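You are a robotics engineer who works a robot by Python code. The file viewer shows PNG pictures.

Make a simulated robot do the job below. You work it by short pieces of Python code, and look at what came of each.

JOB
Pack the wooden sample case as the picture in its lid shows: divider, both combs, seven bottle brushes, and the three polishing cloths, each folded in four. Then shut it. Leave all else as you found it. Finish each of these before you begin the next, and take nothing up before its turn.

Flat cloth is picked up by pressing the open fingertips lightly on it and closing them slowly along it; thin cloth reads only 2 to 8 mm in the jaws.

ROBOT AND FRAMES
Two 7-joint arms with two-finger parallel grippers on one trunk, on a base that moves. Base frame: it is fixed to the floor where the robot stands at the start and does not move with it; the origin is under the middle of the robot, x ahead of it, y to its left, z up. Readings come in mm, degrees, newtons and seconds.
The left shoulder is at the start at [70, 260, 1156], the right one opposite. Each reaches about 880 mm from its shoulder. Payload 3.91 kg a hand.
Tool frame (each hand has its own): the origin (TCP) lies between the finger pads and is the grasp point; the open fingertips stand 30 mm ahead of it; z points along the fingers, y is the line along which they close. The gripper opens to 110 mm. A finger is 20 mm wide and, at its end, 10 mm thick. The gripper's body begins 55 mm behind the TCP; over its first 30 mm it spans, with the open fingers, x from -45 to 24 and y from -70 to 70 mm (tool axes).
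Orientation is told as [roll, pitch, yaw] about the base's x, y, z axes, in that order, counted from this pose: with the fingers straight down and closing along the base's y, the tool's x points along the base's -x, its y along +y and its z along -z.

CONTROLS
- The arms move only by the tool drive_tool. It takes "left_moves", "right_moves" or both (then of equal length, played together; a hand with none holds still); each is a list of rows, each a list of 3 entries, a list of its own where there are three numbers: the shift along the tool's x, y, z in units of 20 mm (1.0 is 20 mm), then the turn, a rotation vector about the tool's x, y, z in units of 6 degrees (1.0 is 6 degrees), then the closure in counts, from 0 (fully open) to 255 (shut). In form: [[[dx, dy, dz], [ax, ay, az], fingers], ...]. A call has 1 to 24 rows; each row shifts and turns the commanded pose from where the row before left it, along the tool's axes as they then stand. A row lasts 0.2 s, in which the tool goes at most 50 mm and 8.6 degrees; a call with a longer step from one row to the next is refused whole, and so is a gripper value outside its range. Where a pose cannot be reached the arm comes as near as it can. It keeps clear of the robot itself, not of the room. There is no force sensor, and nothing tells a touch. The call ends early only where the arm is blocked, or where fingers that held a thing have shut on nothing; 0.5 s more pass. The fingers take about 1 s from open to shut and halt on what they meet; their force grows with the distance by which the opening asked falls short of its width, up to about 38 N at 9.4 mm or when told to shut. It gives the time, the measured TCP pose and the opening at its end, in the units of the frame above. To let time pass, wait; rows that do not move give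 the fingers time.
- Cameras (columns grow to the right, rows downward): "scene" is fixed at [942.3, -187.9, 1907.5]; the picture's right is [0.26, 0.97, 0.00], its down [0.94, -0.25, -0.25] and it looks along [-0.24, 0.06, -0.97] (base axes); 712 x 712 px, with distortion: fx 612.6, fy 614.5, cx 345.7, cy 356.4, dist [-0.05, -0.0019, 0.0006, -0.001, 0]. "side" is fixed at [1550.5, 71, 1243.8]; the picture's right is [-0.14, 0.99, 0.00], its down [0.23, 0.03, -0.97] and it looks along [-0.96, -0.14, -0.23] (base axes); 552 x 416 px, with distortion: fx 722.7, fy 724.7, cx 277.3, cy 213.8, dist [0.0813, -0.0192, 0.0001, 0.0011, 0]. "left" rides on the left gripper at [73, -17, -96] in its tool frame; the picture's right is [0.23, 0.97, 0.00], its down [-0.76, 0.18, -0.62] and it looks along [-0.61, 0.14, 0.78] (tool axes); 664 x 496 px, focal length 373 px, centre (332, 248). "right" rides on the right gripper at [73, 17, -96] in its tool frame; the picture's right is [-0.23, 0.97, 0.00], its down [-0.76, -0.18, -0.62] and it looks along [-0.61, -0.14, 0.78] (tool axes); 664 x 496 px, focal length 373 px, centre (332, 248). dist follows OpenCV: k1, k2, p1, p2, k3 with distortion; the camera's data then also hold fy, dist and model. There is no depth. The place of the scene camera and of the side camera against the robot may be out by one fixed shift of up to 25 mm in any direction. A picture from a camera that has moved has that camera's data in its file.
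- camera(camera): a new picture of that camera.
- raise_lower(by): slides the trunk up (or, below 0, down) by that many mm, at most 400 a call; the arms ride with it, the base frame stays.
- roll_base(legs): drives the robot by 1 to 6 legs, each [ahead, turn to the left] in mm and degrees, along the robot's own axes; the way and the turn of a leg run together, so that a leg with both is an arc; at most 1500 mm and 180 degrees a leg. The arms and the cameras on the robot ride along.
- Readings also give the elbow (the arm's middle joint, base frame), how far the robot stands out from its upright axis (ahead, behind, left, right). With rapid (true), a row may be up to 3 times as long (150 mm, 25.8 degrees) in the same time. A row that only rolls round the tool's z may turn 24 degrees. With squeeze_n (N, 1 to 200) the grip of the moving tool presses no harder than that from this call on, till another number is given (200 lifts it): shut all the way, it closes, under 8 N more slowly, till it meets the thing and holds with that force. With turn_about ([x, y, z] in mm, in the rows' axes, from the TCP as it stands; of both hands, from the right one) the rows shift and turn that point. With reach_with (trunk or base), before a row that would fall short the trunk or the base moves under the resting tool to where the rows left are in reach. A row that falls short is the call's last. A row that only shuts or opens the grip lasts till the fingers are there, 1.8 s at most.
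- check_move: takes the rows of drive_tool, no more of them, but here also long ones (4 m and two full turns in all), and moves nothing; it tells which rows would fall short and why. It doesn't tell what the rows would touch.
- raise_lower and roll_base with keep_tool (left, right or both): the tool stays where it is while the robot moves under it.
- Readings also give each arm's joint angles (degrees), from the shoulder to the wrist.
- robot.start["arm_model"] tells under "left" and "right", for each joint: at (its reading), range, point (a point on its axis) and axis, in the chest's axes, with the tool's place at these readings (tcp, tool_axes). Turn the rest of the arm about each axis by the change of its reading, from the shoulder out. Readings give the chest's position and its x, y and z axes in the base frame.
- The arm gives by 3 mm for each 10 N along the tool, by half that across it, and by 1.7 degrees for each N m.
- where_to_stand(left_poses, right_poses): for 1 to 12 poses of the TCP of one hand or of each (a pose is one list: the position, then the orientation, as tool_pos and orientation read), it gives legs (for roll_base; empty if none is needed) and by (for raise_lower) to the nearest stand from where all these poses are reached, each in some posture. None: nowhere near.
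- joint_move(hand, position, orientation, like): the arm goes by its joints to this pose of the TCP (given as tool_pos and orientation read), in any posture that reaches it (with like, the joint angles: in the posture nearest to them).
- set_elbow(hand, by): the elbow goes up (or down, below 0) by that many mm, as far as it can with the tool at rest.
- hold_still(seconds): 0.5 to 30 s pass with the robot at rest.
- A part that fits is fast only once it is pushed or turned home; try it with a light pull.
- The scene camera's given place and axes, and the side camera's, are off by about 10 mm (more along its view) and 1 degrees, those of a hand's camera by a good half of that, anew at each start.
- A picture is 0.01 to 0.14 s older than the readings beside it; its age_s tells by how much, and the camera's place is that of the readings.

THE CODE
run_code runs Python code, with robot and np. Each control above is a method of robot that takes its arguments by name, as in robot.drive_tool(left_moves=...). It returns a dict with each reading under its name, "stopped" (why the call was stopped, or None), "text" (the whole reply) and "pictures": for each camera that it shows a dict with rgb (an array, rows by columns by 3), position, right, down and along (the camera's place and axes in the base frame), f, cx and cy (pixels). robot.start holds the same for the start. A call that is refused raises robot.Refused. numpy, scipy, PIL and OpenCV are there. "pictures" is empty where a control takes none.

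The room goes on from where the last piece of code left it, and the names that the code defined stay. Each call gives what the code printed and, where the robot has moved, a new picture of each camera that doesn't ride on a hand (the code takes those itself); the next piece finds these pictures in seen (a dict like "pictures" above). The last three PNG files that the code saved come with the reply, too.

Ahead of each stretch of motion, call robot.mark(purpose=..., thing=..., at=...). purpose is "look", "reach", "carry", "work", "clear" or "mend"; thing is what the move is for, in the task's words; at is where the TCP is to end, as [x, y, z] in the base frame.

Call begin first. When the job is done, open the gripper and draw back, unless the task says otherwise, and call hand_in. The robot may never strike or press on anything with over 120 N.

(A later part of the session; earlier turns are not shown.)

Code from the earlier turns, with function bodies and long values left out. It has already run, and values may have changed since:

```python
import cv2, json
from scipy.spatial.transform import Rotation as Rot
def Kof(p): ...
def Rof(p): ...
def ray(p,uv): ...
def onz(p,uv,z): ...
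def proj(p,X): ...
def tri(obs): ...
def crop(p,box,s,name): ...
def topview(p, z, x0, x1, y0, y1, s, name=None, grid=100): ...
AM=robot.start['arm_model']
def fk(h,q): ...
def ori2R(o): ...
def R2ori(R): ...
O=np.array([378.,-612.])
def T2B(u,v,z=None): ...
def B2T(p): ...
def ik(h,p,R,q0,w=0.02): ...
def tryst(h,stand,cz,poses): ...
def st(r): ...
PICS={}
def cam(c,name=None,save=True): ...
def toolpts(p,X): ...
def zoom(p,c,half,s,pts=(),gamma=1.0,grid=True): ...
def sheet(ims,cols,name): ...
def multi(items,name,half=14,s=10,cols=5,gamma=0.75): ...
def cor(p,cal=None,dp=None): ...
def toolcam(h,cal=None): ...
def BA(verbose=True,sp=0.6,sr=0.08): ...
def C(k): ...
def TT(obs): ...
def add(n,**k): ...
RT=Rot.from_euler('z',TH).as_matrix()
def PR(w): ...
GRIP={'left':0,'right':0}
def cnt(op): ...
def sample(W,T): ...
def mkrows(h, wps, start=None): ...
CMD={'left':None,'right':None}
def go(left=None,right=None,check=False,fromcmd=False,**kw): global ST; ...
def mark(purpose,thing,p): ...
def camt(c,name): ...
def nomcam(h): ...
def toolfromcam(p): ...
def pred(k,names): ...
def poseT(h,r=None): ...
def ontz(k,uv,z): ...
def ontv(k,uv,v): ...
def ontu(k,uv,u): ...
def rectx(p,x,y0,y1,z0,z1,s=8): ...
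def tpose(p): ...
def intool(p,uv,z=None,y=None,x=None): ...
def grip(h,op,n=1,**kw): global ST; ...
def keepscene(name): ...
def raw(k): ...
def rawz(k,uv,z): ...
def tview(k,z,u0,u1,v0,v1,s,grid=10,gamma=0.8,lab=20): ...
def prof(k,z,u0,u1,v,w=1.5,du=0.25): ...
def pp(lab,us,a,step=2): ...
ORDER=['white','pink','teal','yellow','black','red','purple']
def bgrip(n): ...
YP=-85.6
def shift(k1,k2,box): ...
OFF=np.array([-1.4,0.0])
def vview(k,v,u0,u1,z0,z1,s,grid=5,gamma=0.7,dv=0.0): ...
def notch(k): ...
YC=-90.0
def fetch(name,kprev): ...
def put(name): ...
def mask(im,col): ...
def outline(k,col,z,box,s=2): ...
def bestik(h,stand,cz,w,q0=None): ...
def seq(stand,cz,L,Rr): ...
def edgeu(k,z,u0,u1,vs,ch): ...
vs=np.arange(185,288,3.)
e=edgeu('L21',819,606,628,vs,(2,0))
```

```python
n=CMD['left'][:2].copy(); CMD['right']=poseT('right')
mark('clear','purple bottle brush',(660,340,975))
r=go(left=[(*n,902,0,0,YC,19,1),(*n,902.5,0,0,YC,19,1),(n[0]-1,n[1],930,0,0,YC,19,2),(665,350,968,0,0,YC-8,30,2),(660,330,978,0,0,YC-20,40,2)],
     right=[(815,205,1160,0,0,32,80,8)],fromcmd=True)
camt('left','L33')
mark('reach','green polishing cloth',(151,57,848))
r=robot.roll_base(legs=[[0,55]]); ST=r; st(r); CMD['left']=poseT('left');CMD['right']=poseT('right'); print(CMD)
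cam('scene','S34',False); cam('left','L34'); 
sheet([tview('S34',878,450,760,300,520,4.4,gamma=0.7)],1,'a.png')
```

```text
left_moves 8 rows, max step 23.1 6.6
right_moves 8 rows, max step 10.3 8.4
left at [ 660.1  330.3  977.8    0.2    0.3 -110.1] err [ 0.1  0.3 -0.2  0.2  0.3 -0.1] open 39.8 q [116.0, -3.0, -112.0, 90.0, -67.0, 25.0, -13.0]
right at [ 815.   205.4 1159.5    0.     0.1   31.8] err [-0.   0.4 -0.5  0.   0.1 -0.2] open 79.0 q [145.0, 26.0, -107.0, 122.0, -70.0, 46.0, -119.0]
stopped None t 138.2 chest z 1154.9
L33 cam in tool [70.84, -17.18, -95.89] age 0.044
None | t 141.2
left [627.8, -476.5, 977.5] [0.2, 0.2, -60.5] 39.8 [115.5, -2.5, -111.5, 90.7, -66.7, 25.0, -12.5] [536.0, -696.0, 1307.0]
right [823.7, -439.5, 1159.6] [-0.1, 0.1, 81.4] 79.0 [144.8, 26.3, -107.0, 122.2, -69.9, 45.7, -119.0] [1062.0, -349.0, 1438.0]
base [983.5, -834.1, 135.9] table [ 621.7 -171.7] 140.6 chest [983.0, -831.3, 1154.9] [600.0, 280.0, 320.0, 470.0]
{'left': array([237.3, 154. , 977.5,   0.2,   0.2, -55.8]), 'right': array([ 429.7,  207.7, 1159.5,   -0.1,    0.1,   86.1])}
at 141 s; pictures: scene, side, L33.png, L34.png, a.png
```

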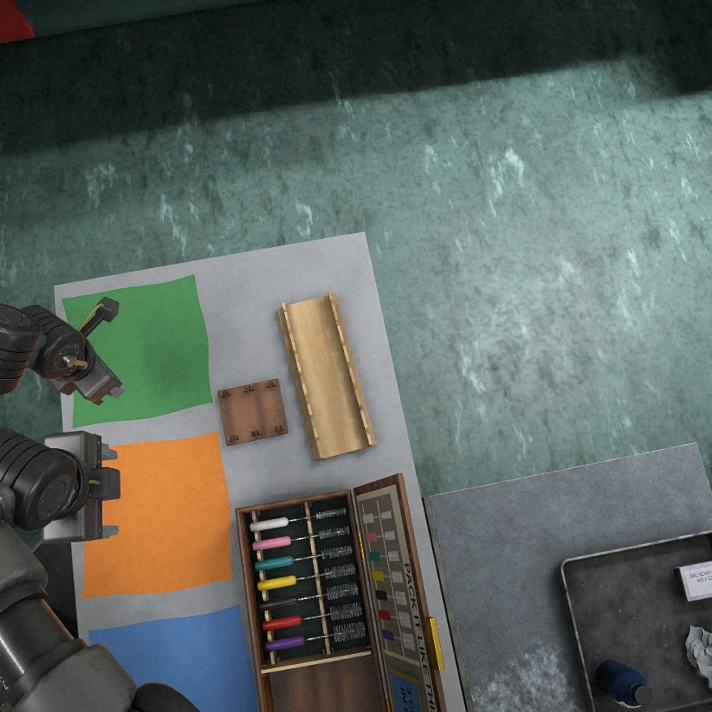

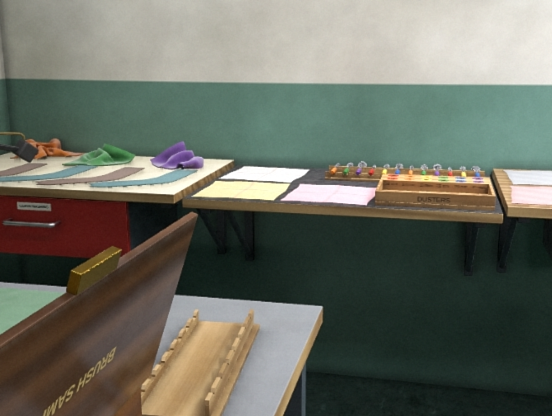

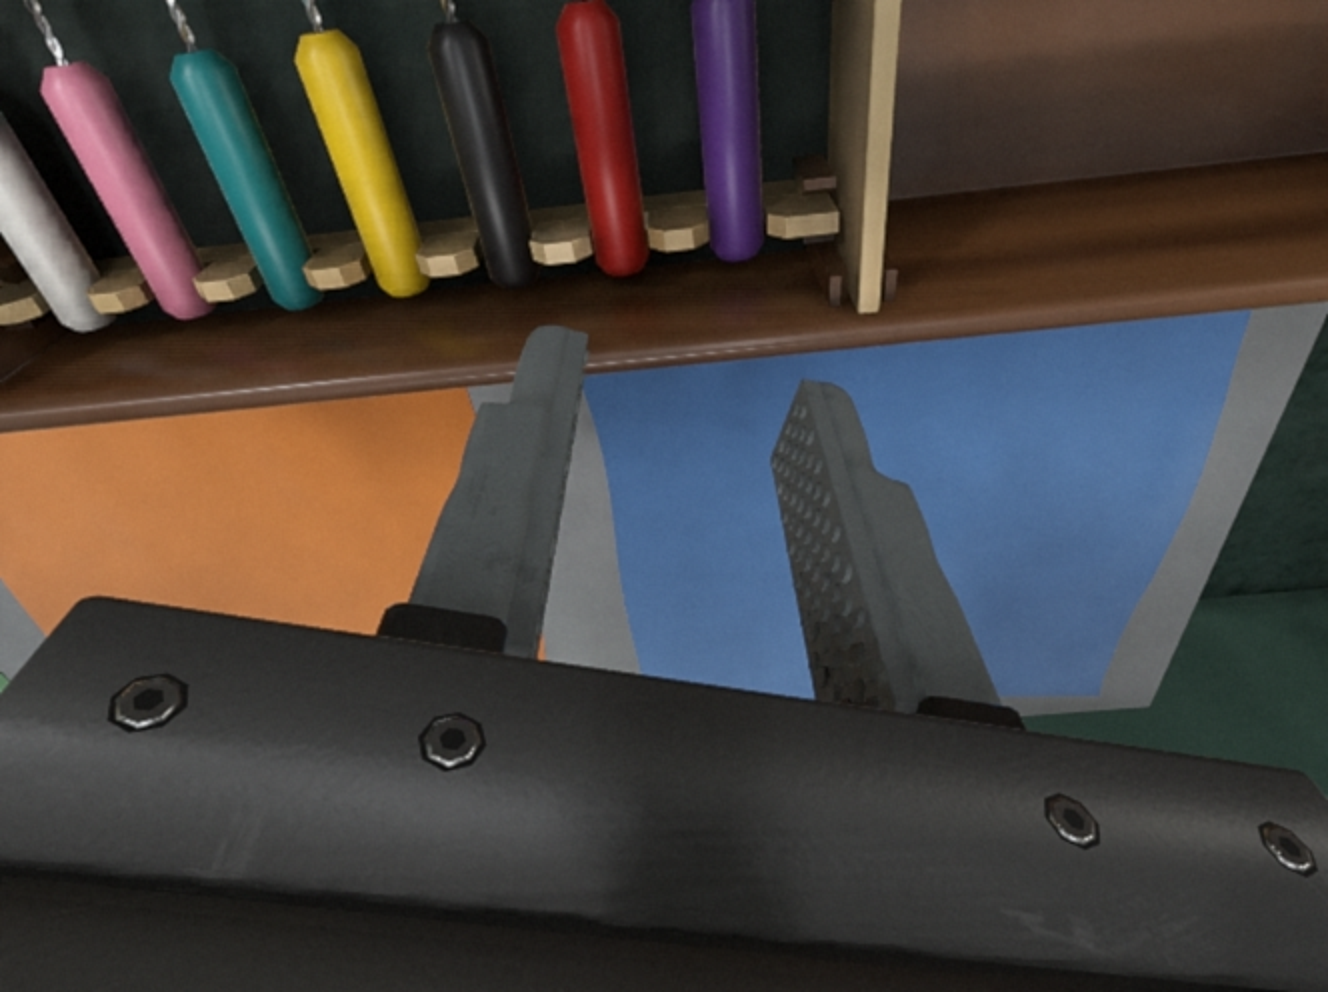

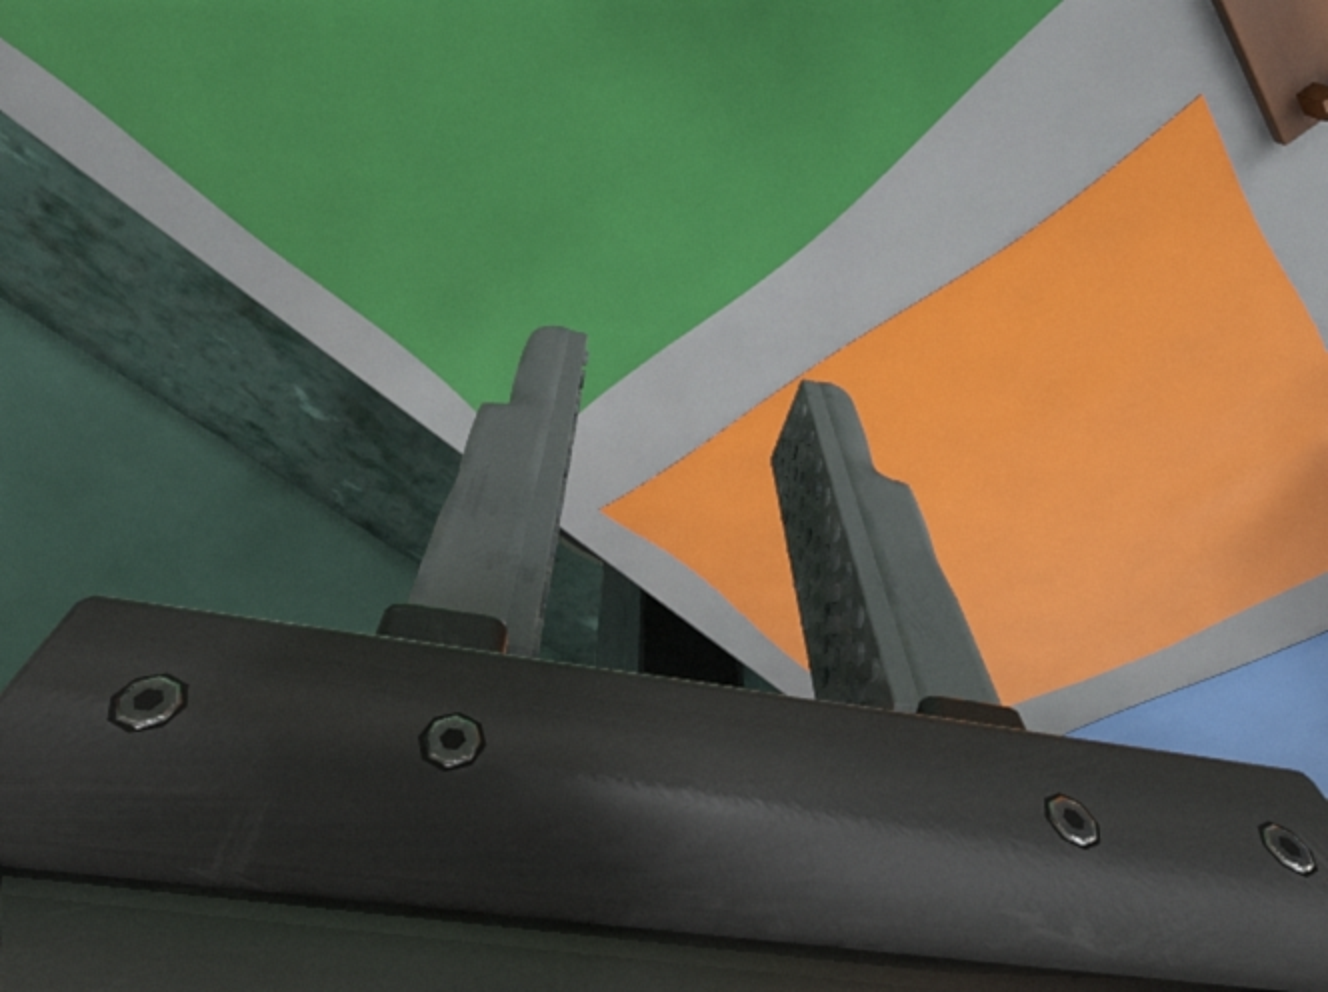

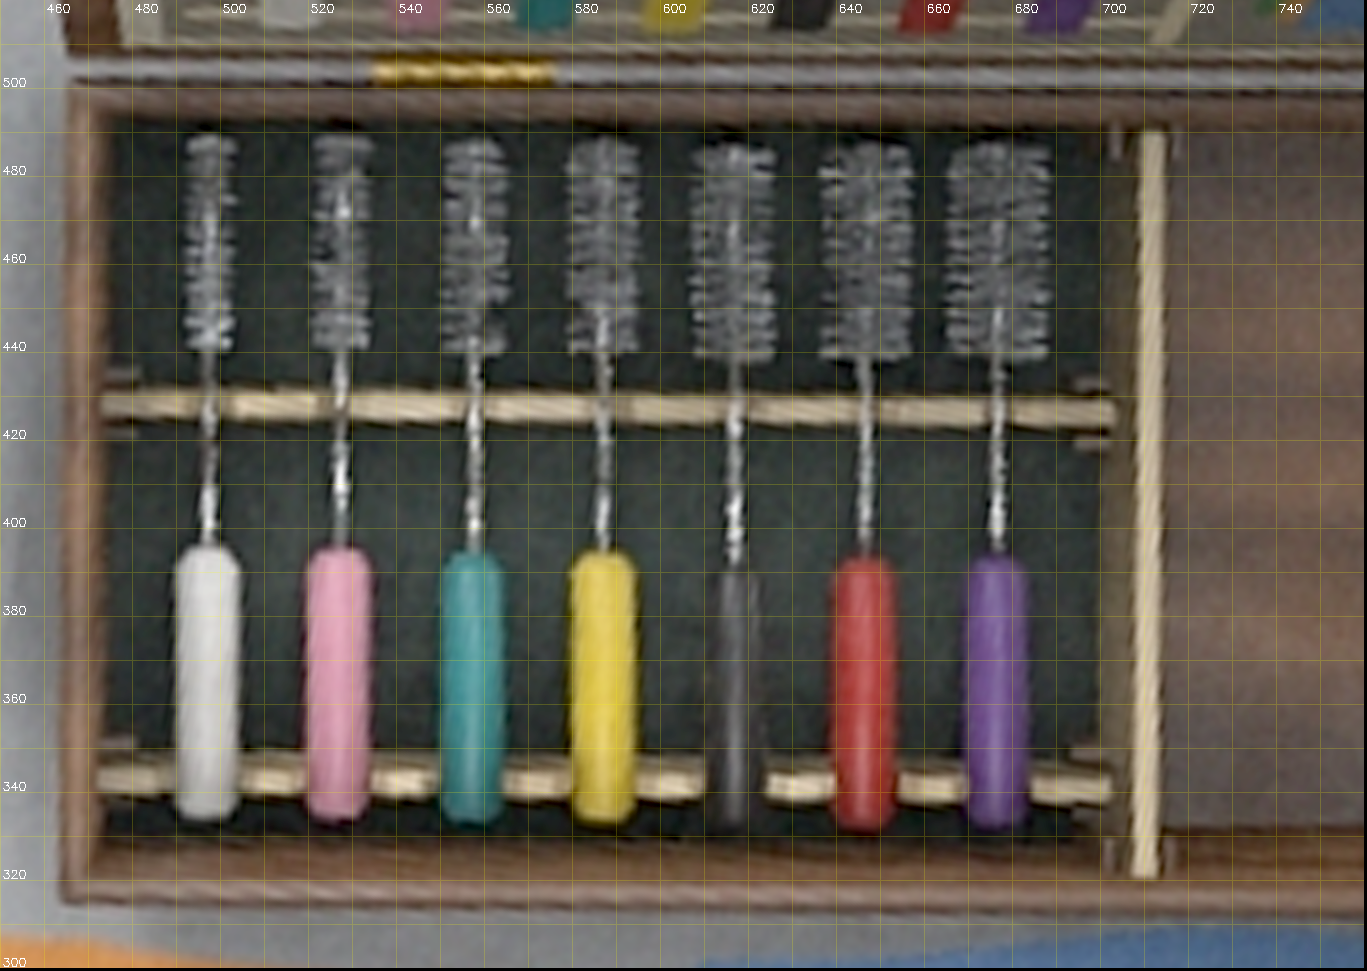

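```python
N=(151.5,57); F=(149.5,280); YF=-89.5
Lw=[(175,85,925,0,0,-80,40,7),(*N,880,0,0,YF,40,8),(*N,858,0,0,YF,40,9)]
Rw=[(365,235,1085,0,0,42,60,6),(280,262,1000,0,0,-4,40,6),(195,278,925,0,0,-50,40,6),(*F,860,0,0,YF,40,6)]
go(left=Lw,right=Rw,check=True)
```

```text
left_moves 24 rows, max step 18.3 4.2
right_moves 24 rows, max step 21.3 8.3
every row is in reach
at 141 s; pictures: scene, side
```

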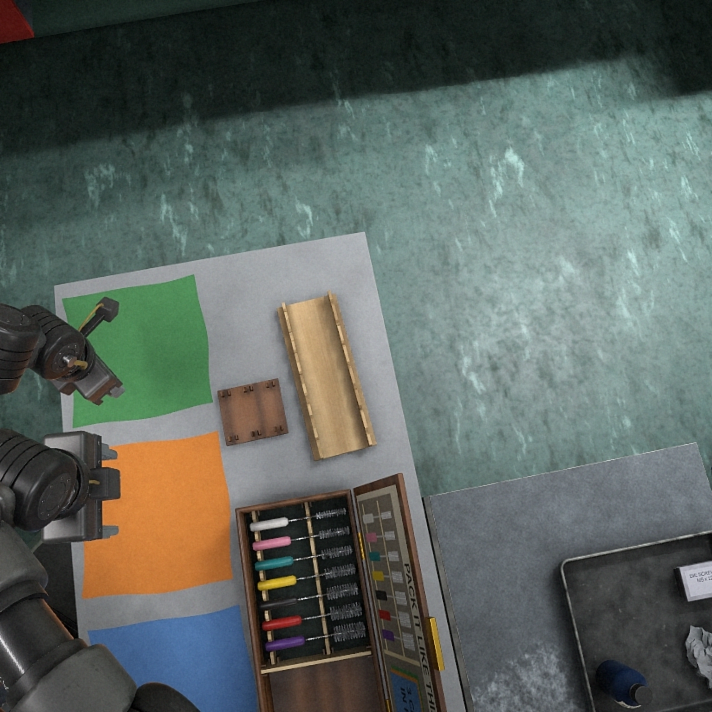

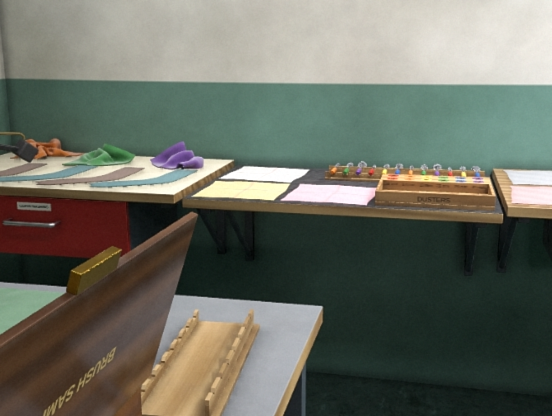

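```python
mark('reach','green polishing cloth',(*N,848))
r=go(left=Lw,right=Rw)
camt('left','L35');camt('right','R35');cam('scene','S35',False)
print(tpose(PICS['L35']).round(2).tolist(),tpose(PICS['R35']).round(2).tolist())
sheet([tview('L35',819,10,300,10,320,2.3,lab=50),tview('R35',819,10,300,10,320,2.3,lab=50)],2,'a.png')
```

```text
left_moves 24 rows, max step 18.3 4.2
right_moves 24 rows, max step 21.3 8.3
left at [150.8  56.3 857.9   0.1   0.1 -89.4] err [-0.7 -0.7 -0.1  0.1  0.1  0.1] open 39.8 q [107.0, 12.0, -125.0, 102.0, -56.0, 10.0, -52.0]
right at [149.2 279.8 860.    0.    0.  -89.5] err [-0.3 -0.2 -0.   0.   0.   0. ] open 41.0 q [94.0, -11.0, -122.0, 37.0, -72.0, 28.0, 12.0]
stopped None t 146.4 chest z 1154.4
L35 cam in tool [71.37, -17.77, -95.81] age 0.053
R35 cam in tool [71.88, 16.18, -95.7] age 0.028
[150.74, 56.27, 858.03, 0.16, 0.02, -89.39] [148.98, 279.68, 860.01, 0.1, -0.03, -89.49]
at 146 s; pictures: scene, side, L35.png, R35.png, a.png
```

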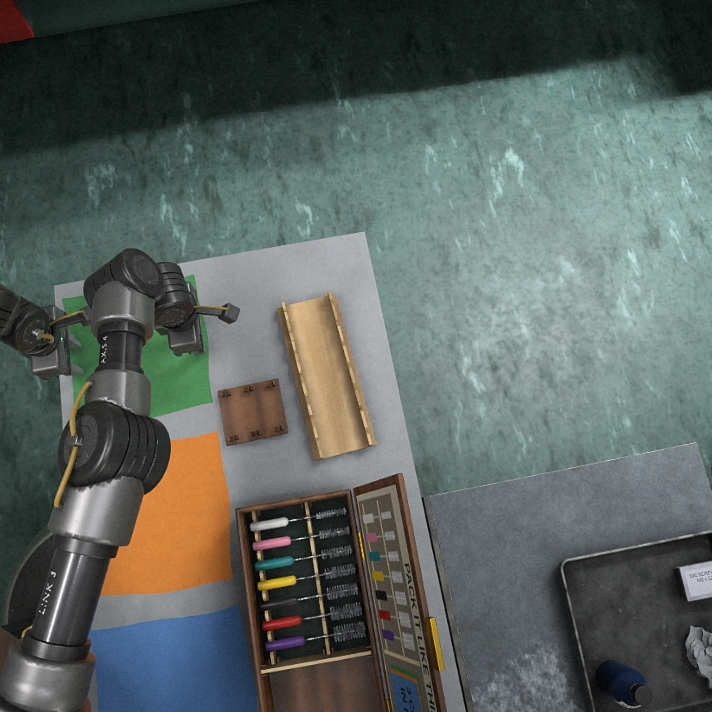

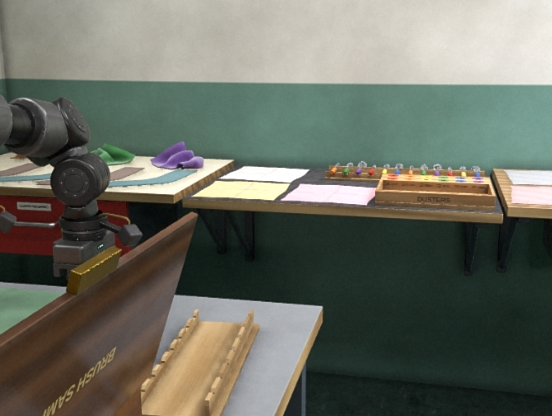

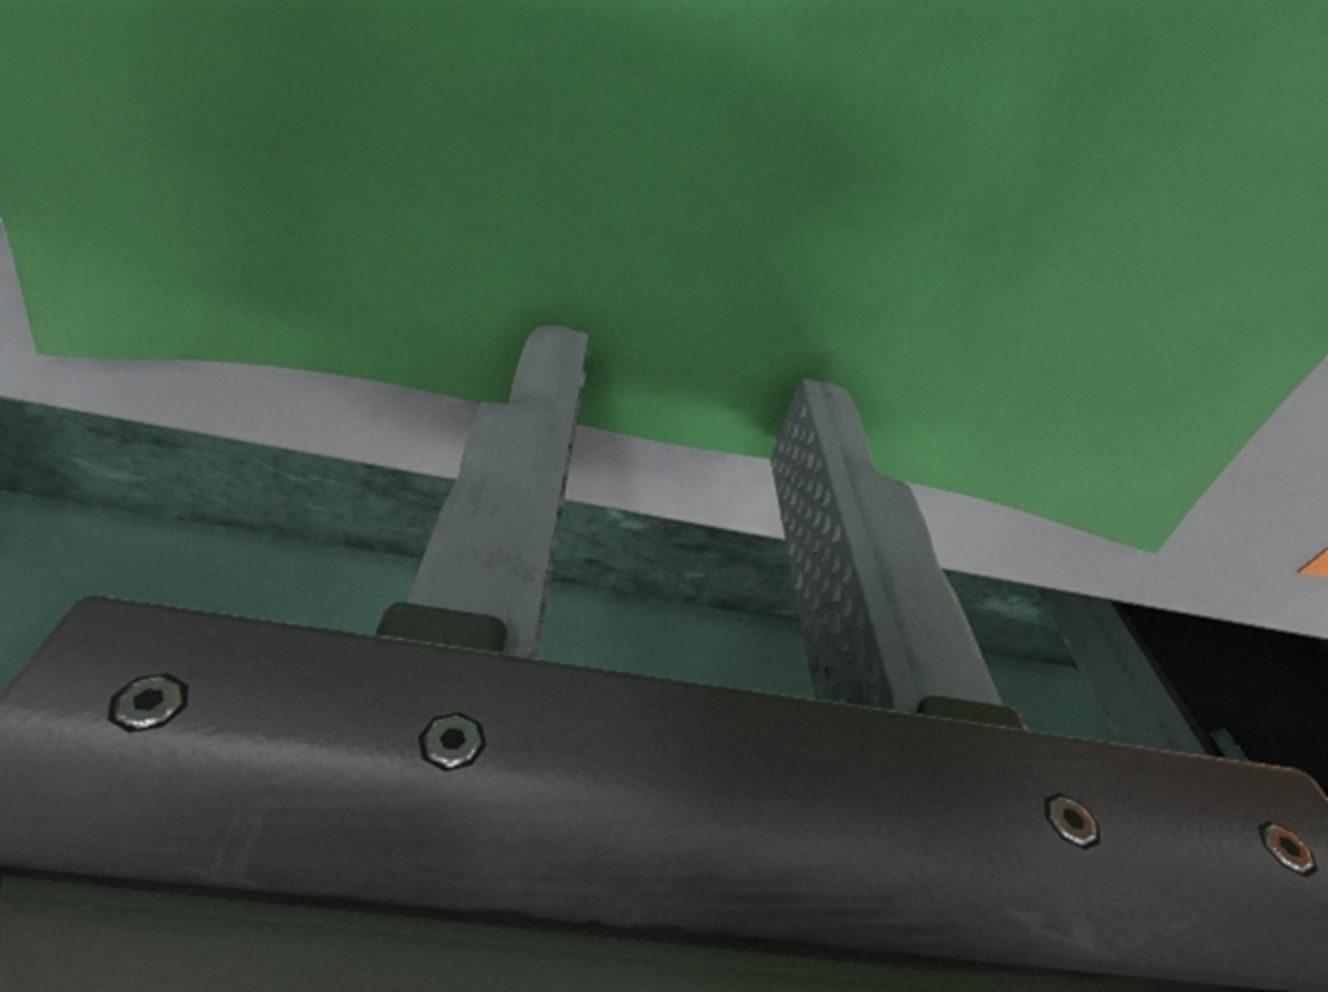

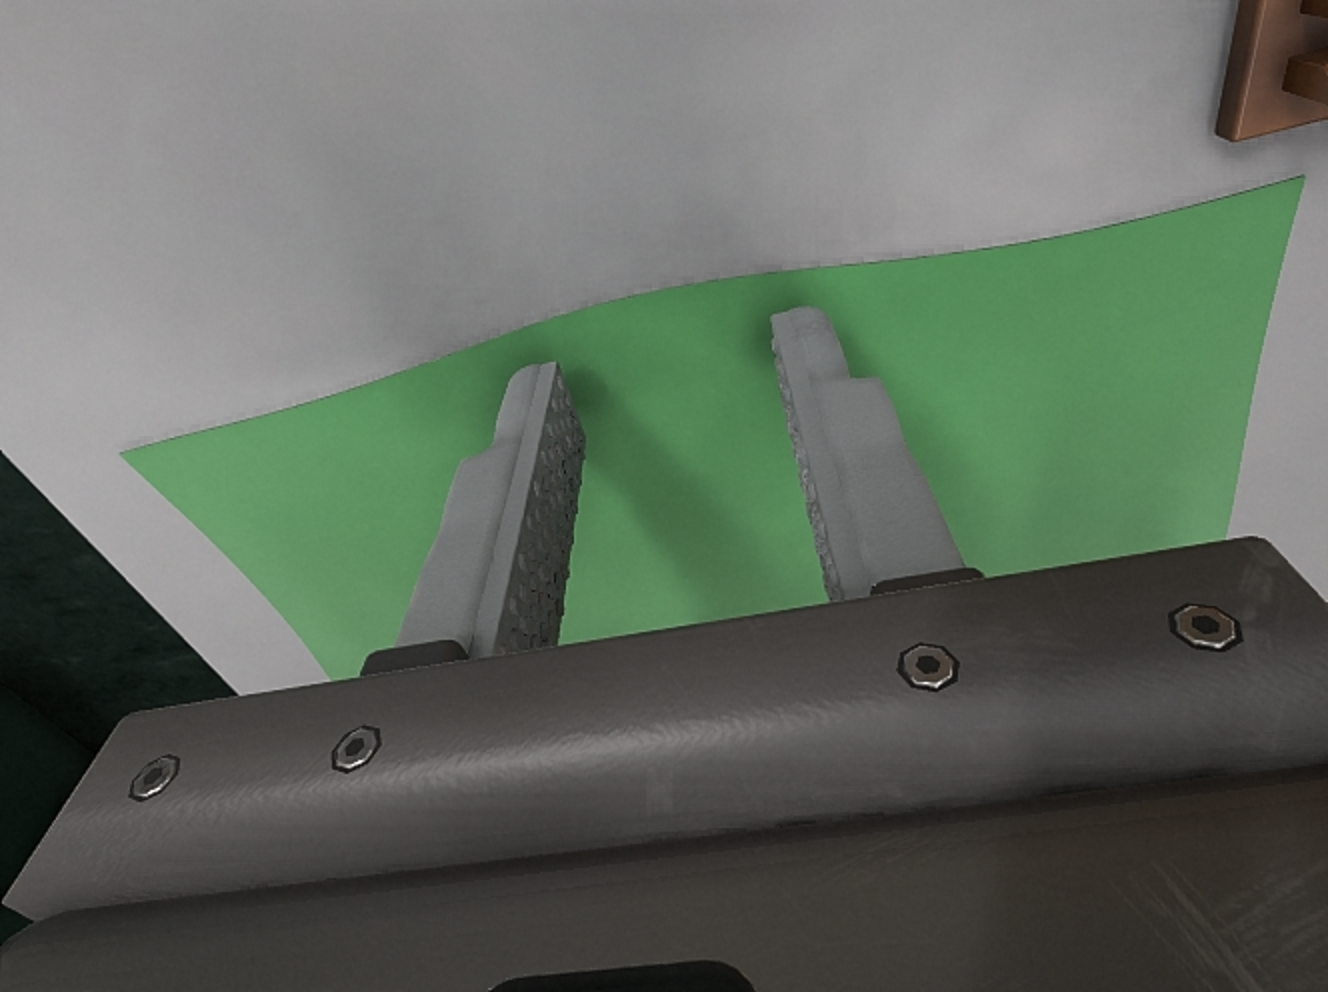

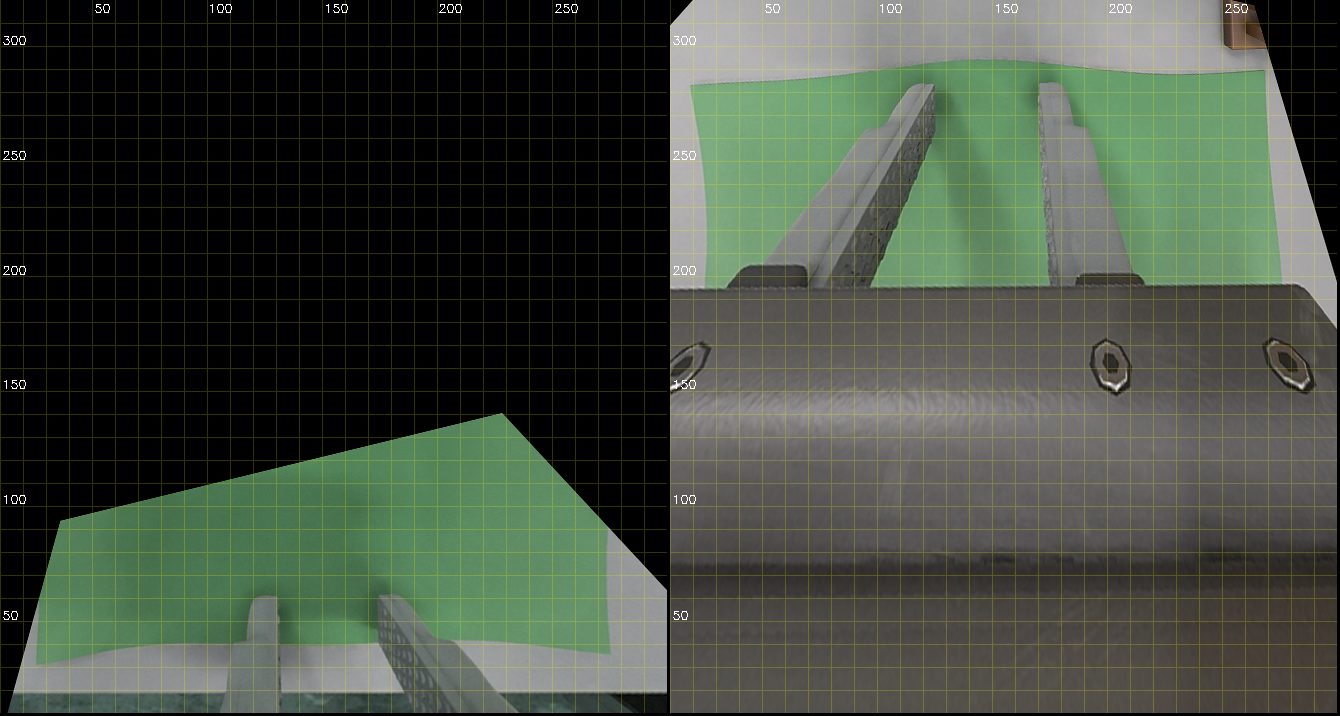

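```python
N=(150.5,56); F=(145.5,279.5); YF=-88.8
r=go(left=[(*N,851,0,0,YF,40,2),(*N,846,0,0,YF,40,2)],right=[(*F,851,0,0,YF,40,2),(*F,846,0,0,YF,40,2)])
camt('left','L36');camt('right','R36')
print(tpose(PICS['L36']).round(2).tolist(),tpose(PICS['R36']).round(2).tolist())
```

```text
left_moves 4 rows, max step 3.7 0.4
right_moves 4 rows, max step 4.9 0.4
left at [150.9  56.4 851.1   0.    0.1 -88.9] err [ 0.4  0.4  5.2  0.   0.1 -0.1] open 39.5 q [106.0, 12.0, -125.0, 102.0, -56.0, 9.0, -52.0]
right at [146.1 279.2 852.   -0.2   0.5 -88.9] err [ 0.6 -0.3  6.  -0.2  0.5 -0.1] open 40.0 q [93.0, -13.0, -124.0, 34.0, -71.0, 30.0, 10.0]
stopped None t 148.0 chest z 1154.5
L36 cam in tool [71.09, -17.79, -95.98] age 0.055
R36 cam in tool [71.92, 16.34, -95.63] age 0.029
[150.95, 56.25, 851.3, 0.12, 0.1, -88.86] [145.89, 279.03, 851.97, -0.13, 0.45, -88.93]
at 148 s; pictures: scene, side, L36.png, R36.png
```

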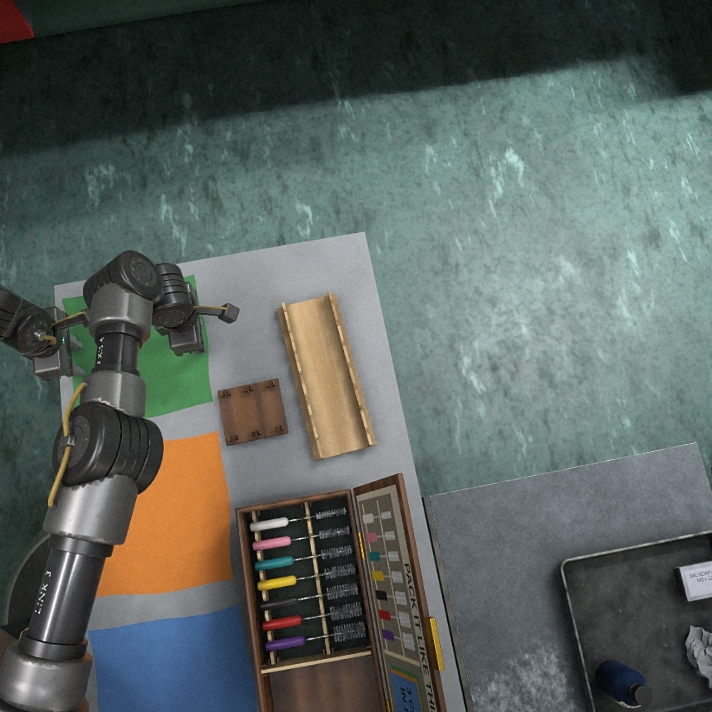

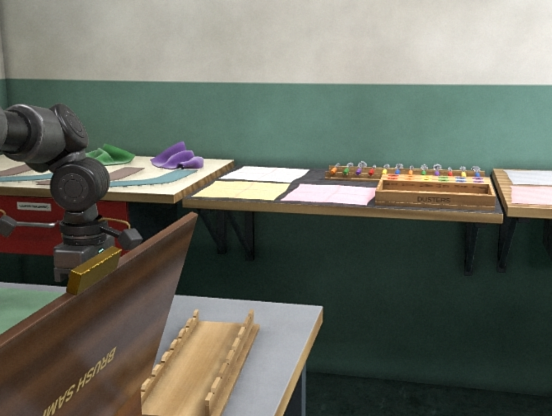

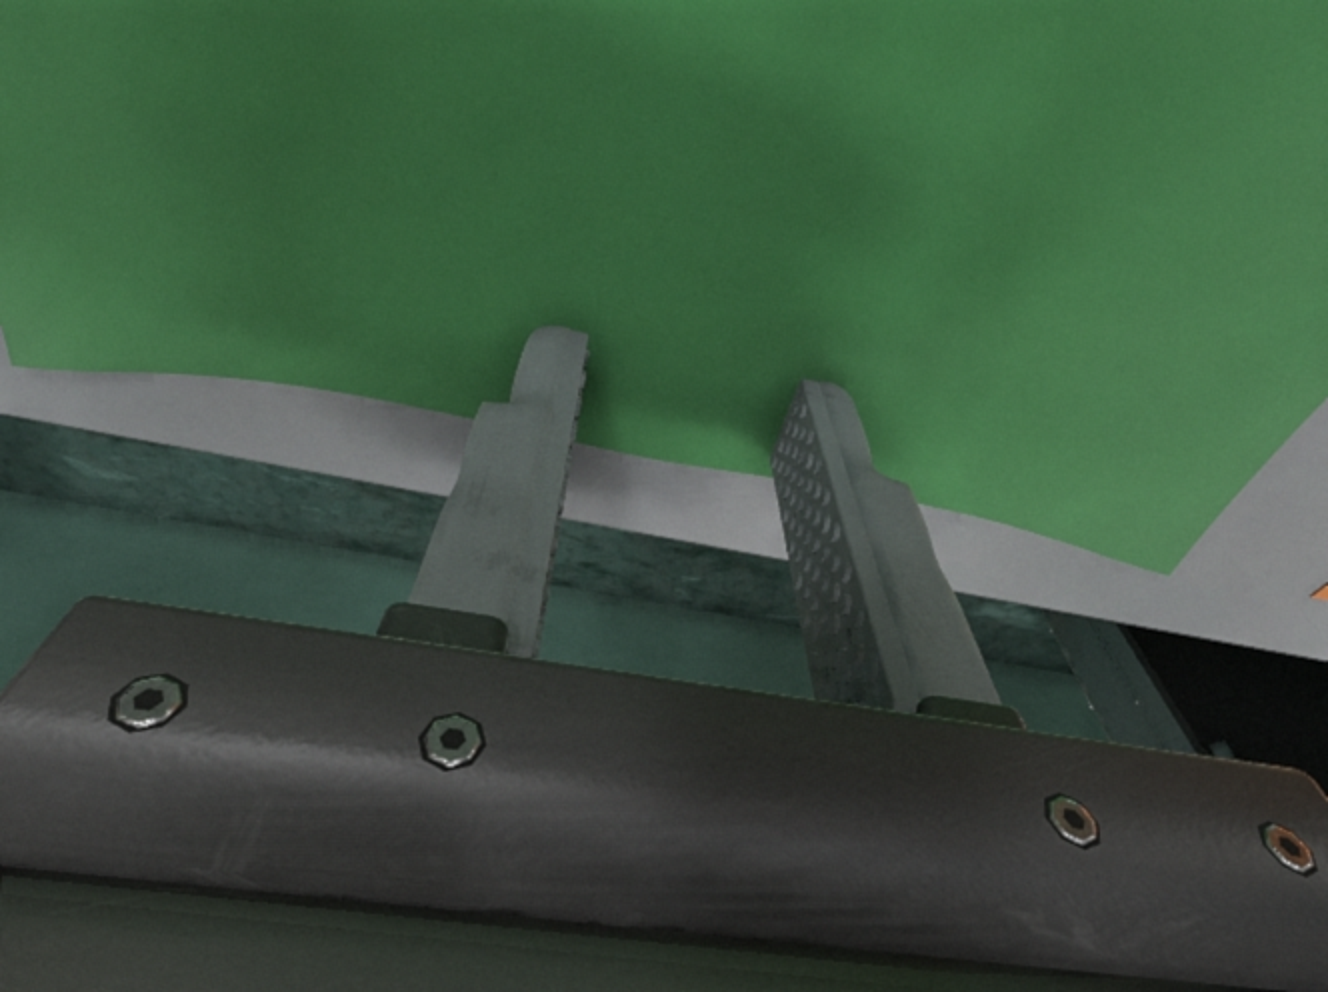

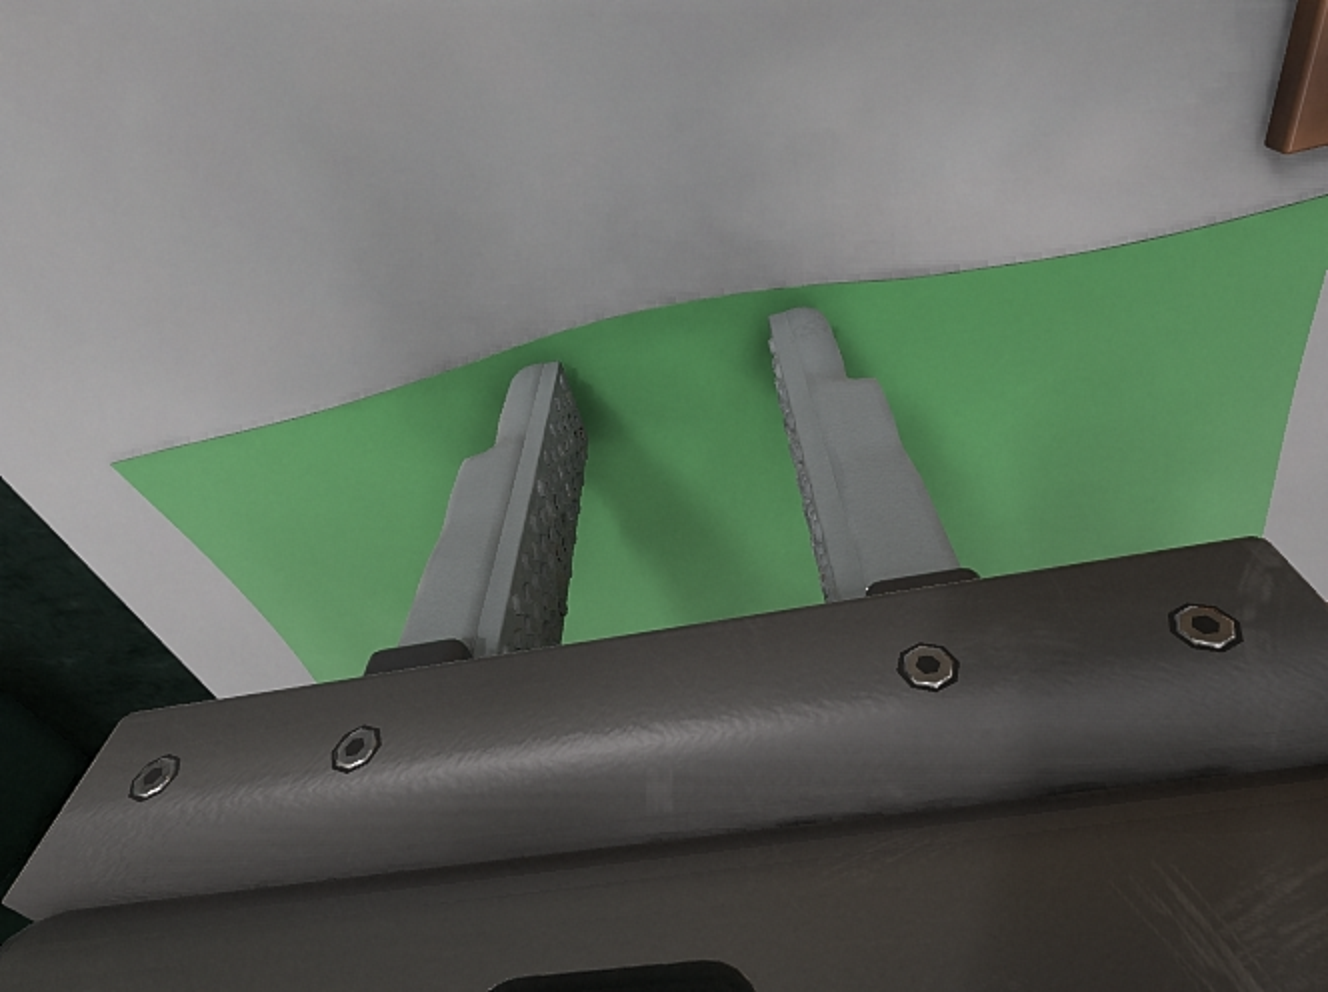

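```python
def closeslow(dz,op0=40,step=4.4,ops=None):
    global ST
    ops=ops or list(np.arange(op0-step,11.9,-step))+[6,0,0,0]
    a={}
    for h,d in dz.items():
        R=ori2R(CMD[h][3:6]); up=(R.T@[0,0,d]/20).tolist()
        a[h+'_moves']=[[up,[0,0,0],cnt(op0)]]*(abs(d)>0.05)+[[[0,0,0],[0,0,0],cnt(o)] for o in ops]
        CMD[h]=np.array(CMD[h],float); CMD[h][2]+=d; GRIP[h]=255.
    n=max(len(v) for v in a.values())
    for k in a: a[k]=[[[0,0,0],[0,0,0],cnt(op0)]]*(n-len(a[k]))+a[k]
    r=robot.drive_tool(**a); ST=r
    for h in dz: print(h,poseT(h),'lag',round(poseT(h)[2]-CMD[h][2],1),'open',r[h+'_opening'])
    print(r['stopped'],r['clock']); return r
mark('work','green polishing cloth',(*N,850))
r=closeslow({'left':3.0,'right':3.8})
camt('left','L37');camt('right','R37');
```

```text
left [151.   56.8 851.2  -0.2  -0.1 -88.9] lag 2.3 open 2.0
right [145.4 278.8 852.1  -0.1   0.3 -88.7] lag 2.3 open 2.0
None 175.4
L37 cam in tool [71.29, -17.66, -95.76] age 0.05
R37 cam in tool [71.9, 16.23, -95.75] age 0.025
at 175 s; pictures: scene, side, L37.png, R37.png
```

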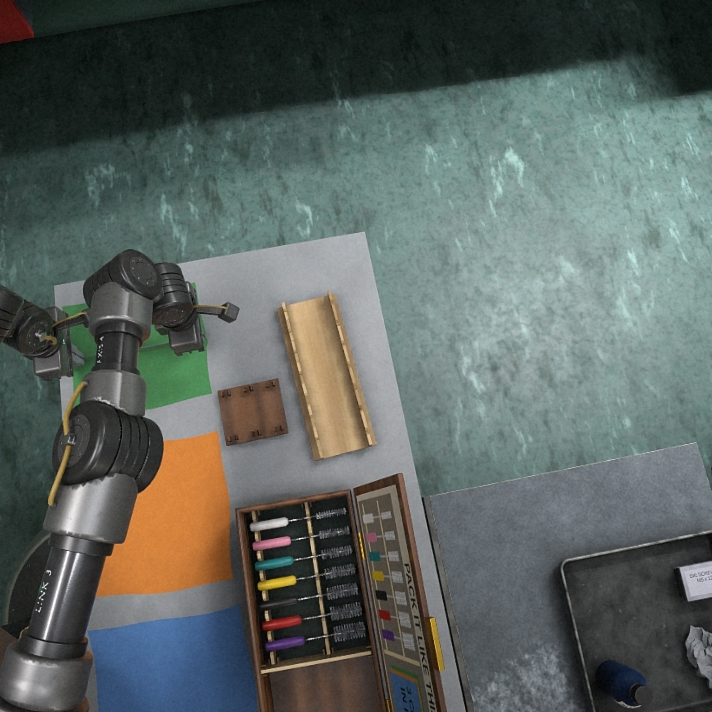

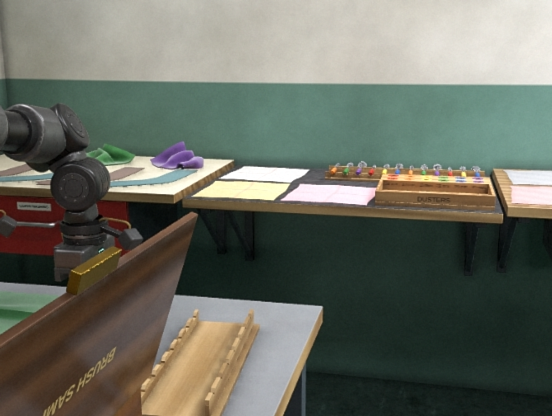

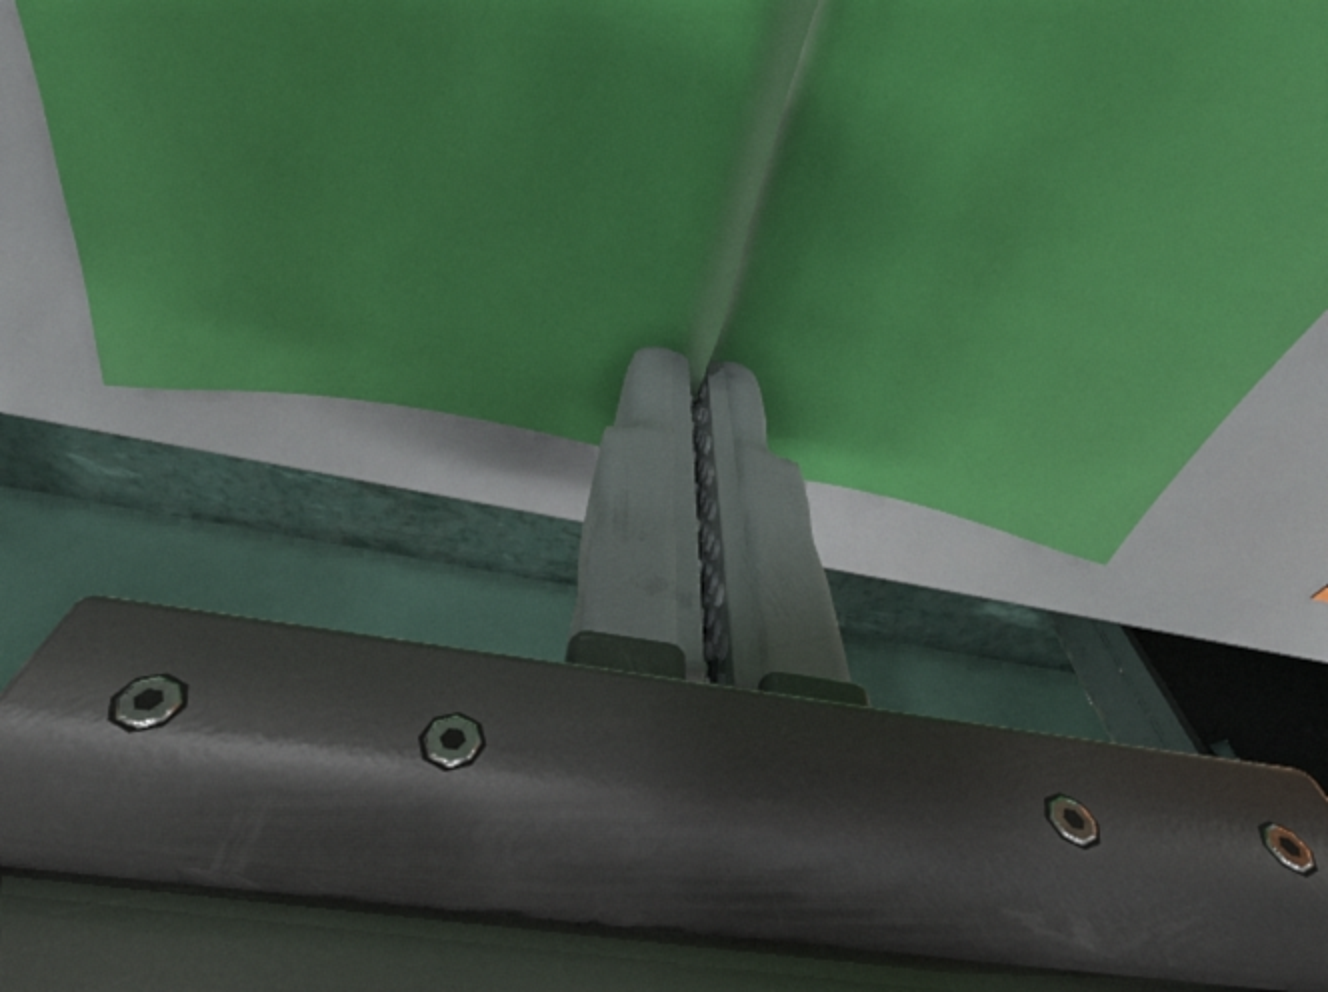

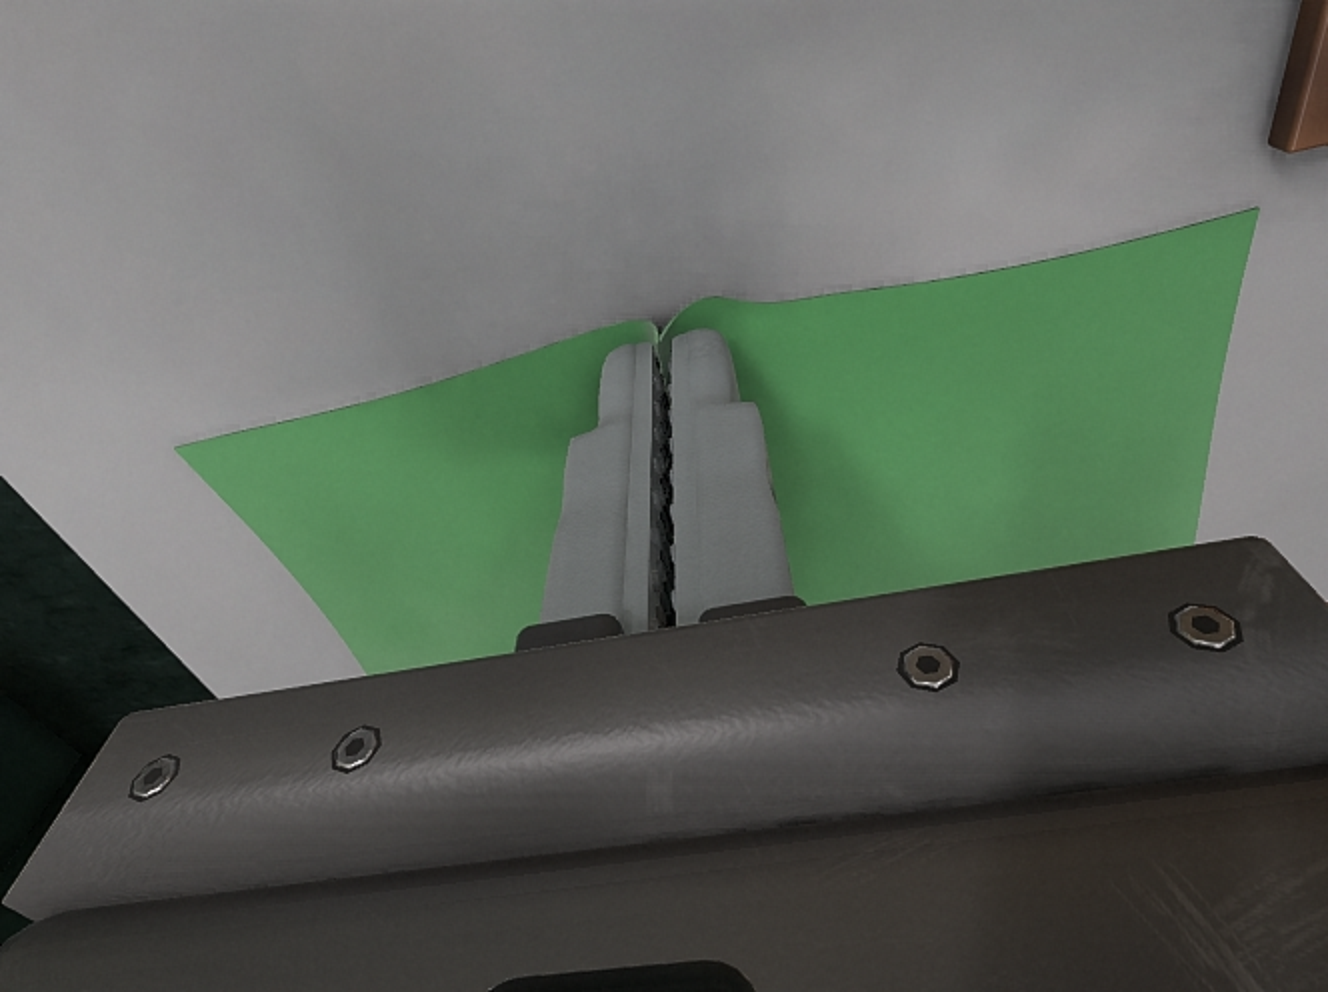

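```python
mark('work','green polishing cloth',(148,58,968))
r=go(left=[(150,57,875,0,0,YF,0,3),(148,58,968,0,0,-89.5,0,7)],right=[(145.5,279.5,876,0,0,YF,0,3),(146,280.5,969,0,0,-89.5,0,7)],fromcmd=True)
camt('left','L38');camt('right','R38'); cam('side','D38',False); crop(PICS['D38'],(0,150,200,380),5,'a.png');
```

```text
left_moves 10 rows, max step 16.0 0.1
right_moves 10 rows, max step 16.0 0.1
left at [148.5  58.2 967.8  -0.1  -0.2 -89.4] err [ 0.5  0.2 -0.2 -0.1 -0.2  0.1] open 2.0 q [119.0, 14.0, -120.0, 104.0, -62.0, 22.0, -52.0]
right at [145.6 280.5 969.3   0.   -0.2 -89.7] err [-0.4  0.   0.3  0.  -0.2 -0.2] open 2.0 q [107.0, -13.0, -130.0, 40.0, -73.0, 44.0, 14.0]
stopped None t 177.8 chest z 1154.9
L38 cam in tool [71.37, -18.04, -95.62] age 0.04
R38 cam in tool [72.22, 16.08, -95.25] age 0.048
at 179 s; pictures: scene, side, L38.png, R38.png, a.png
```

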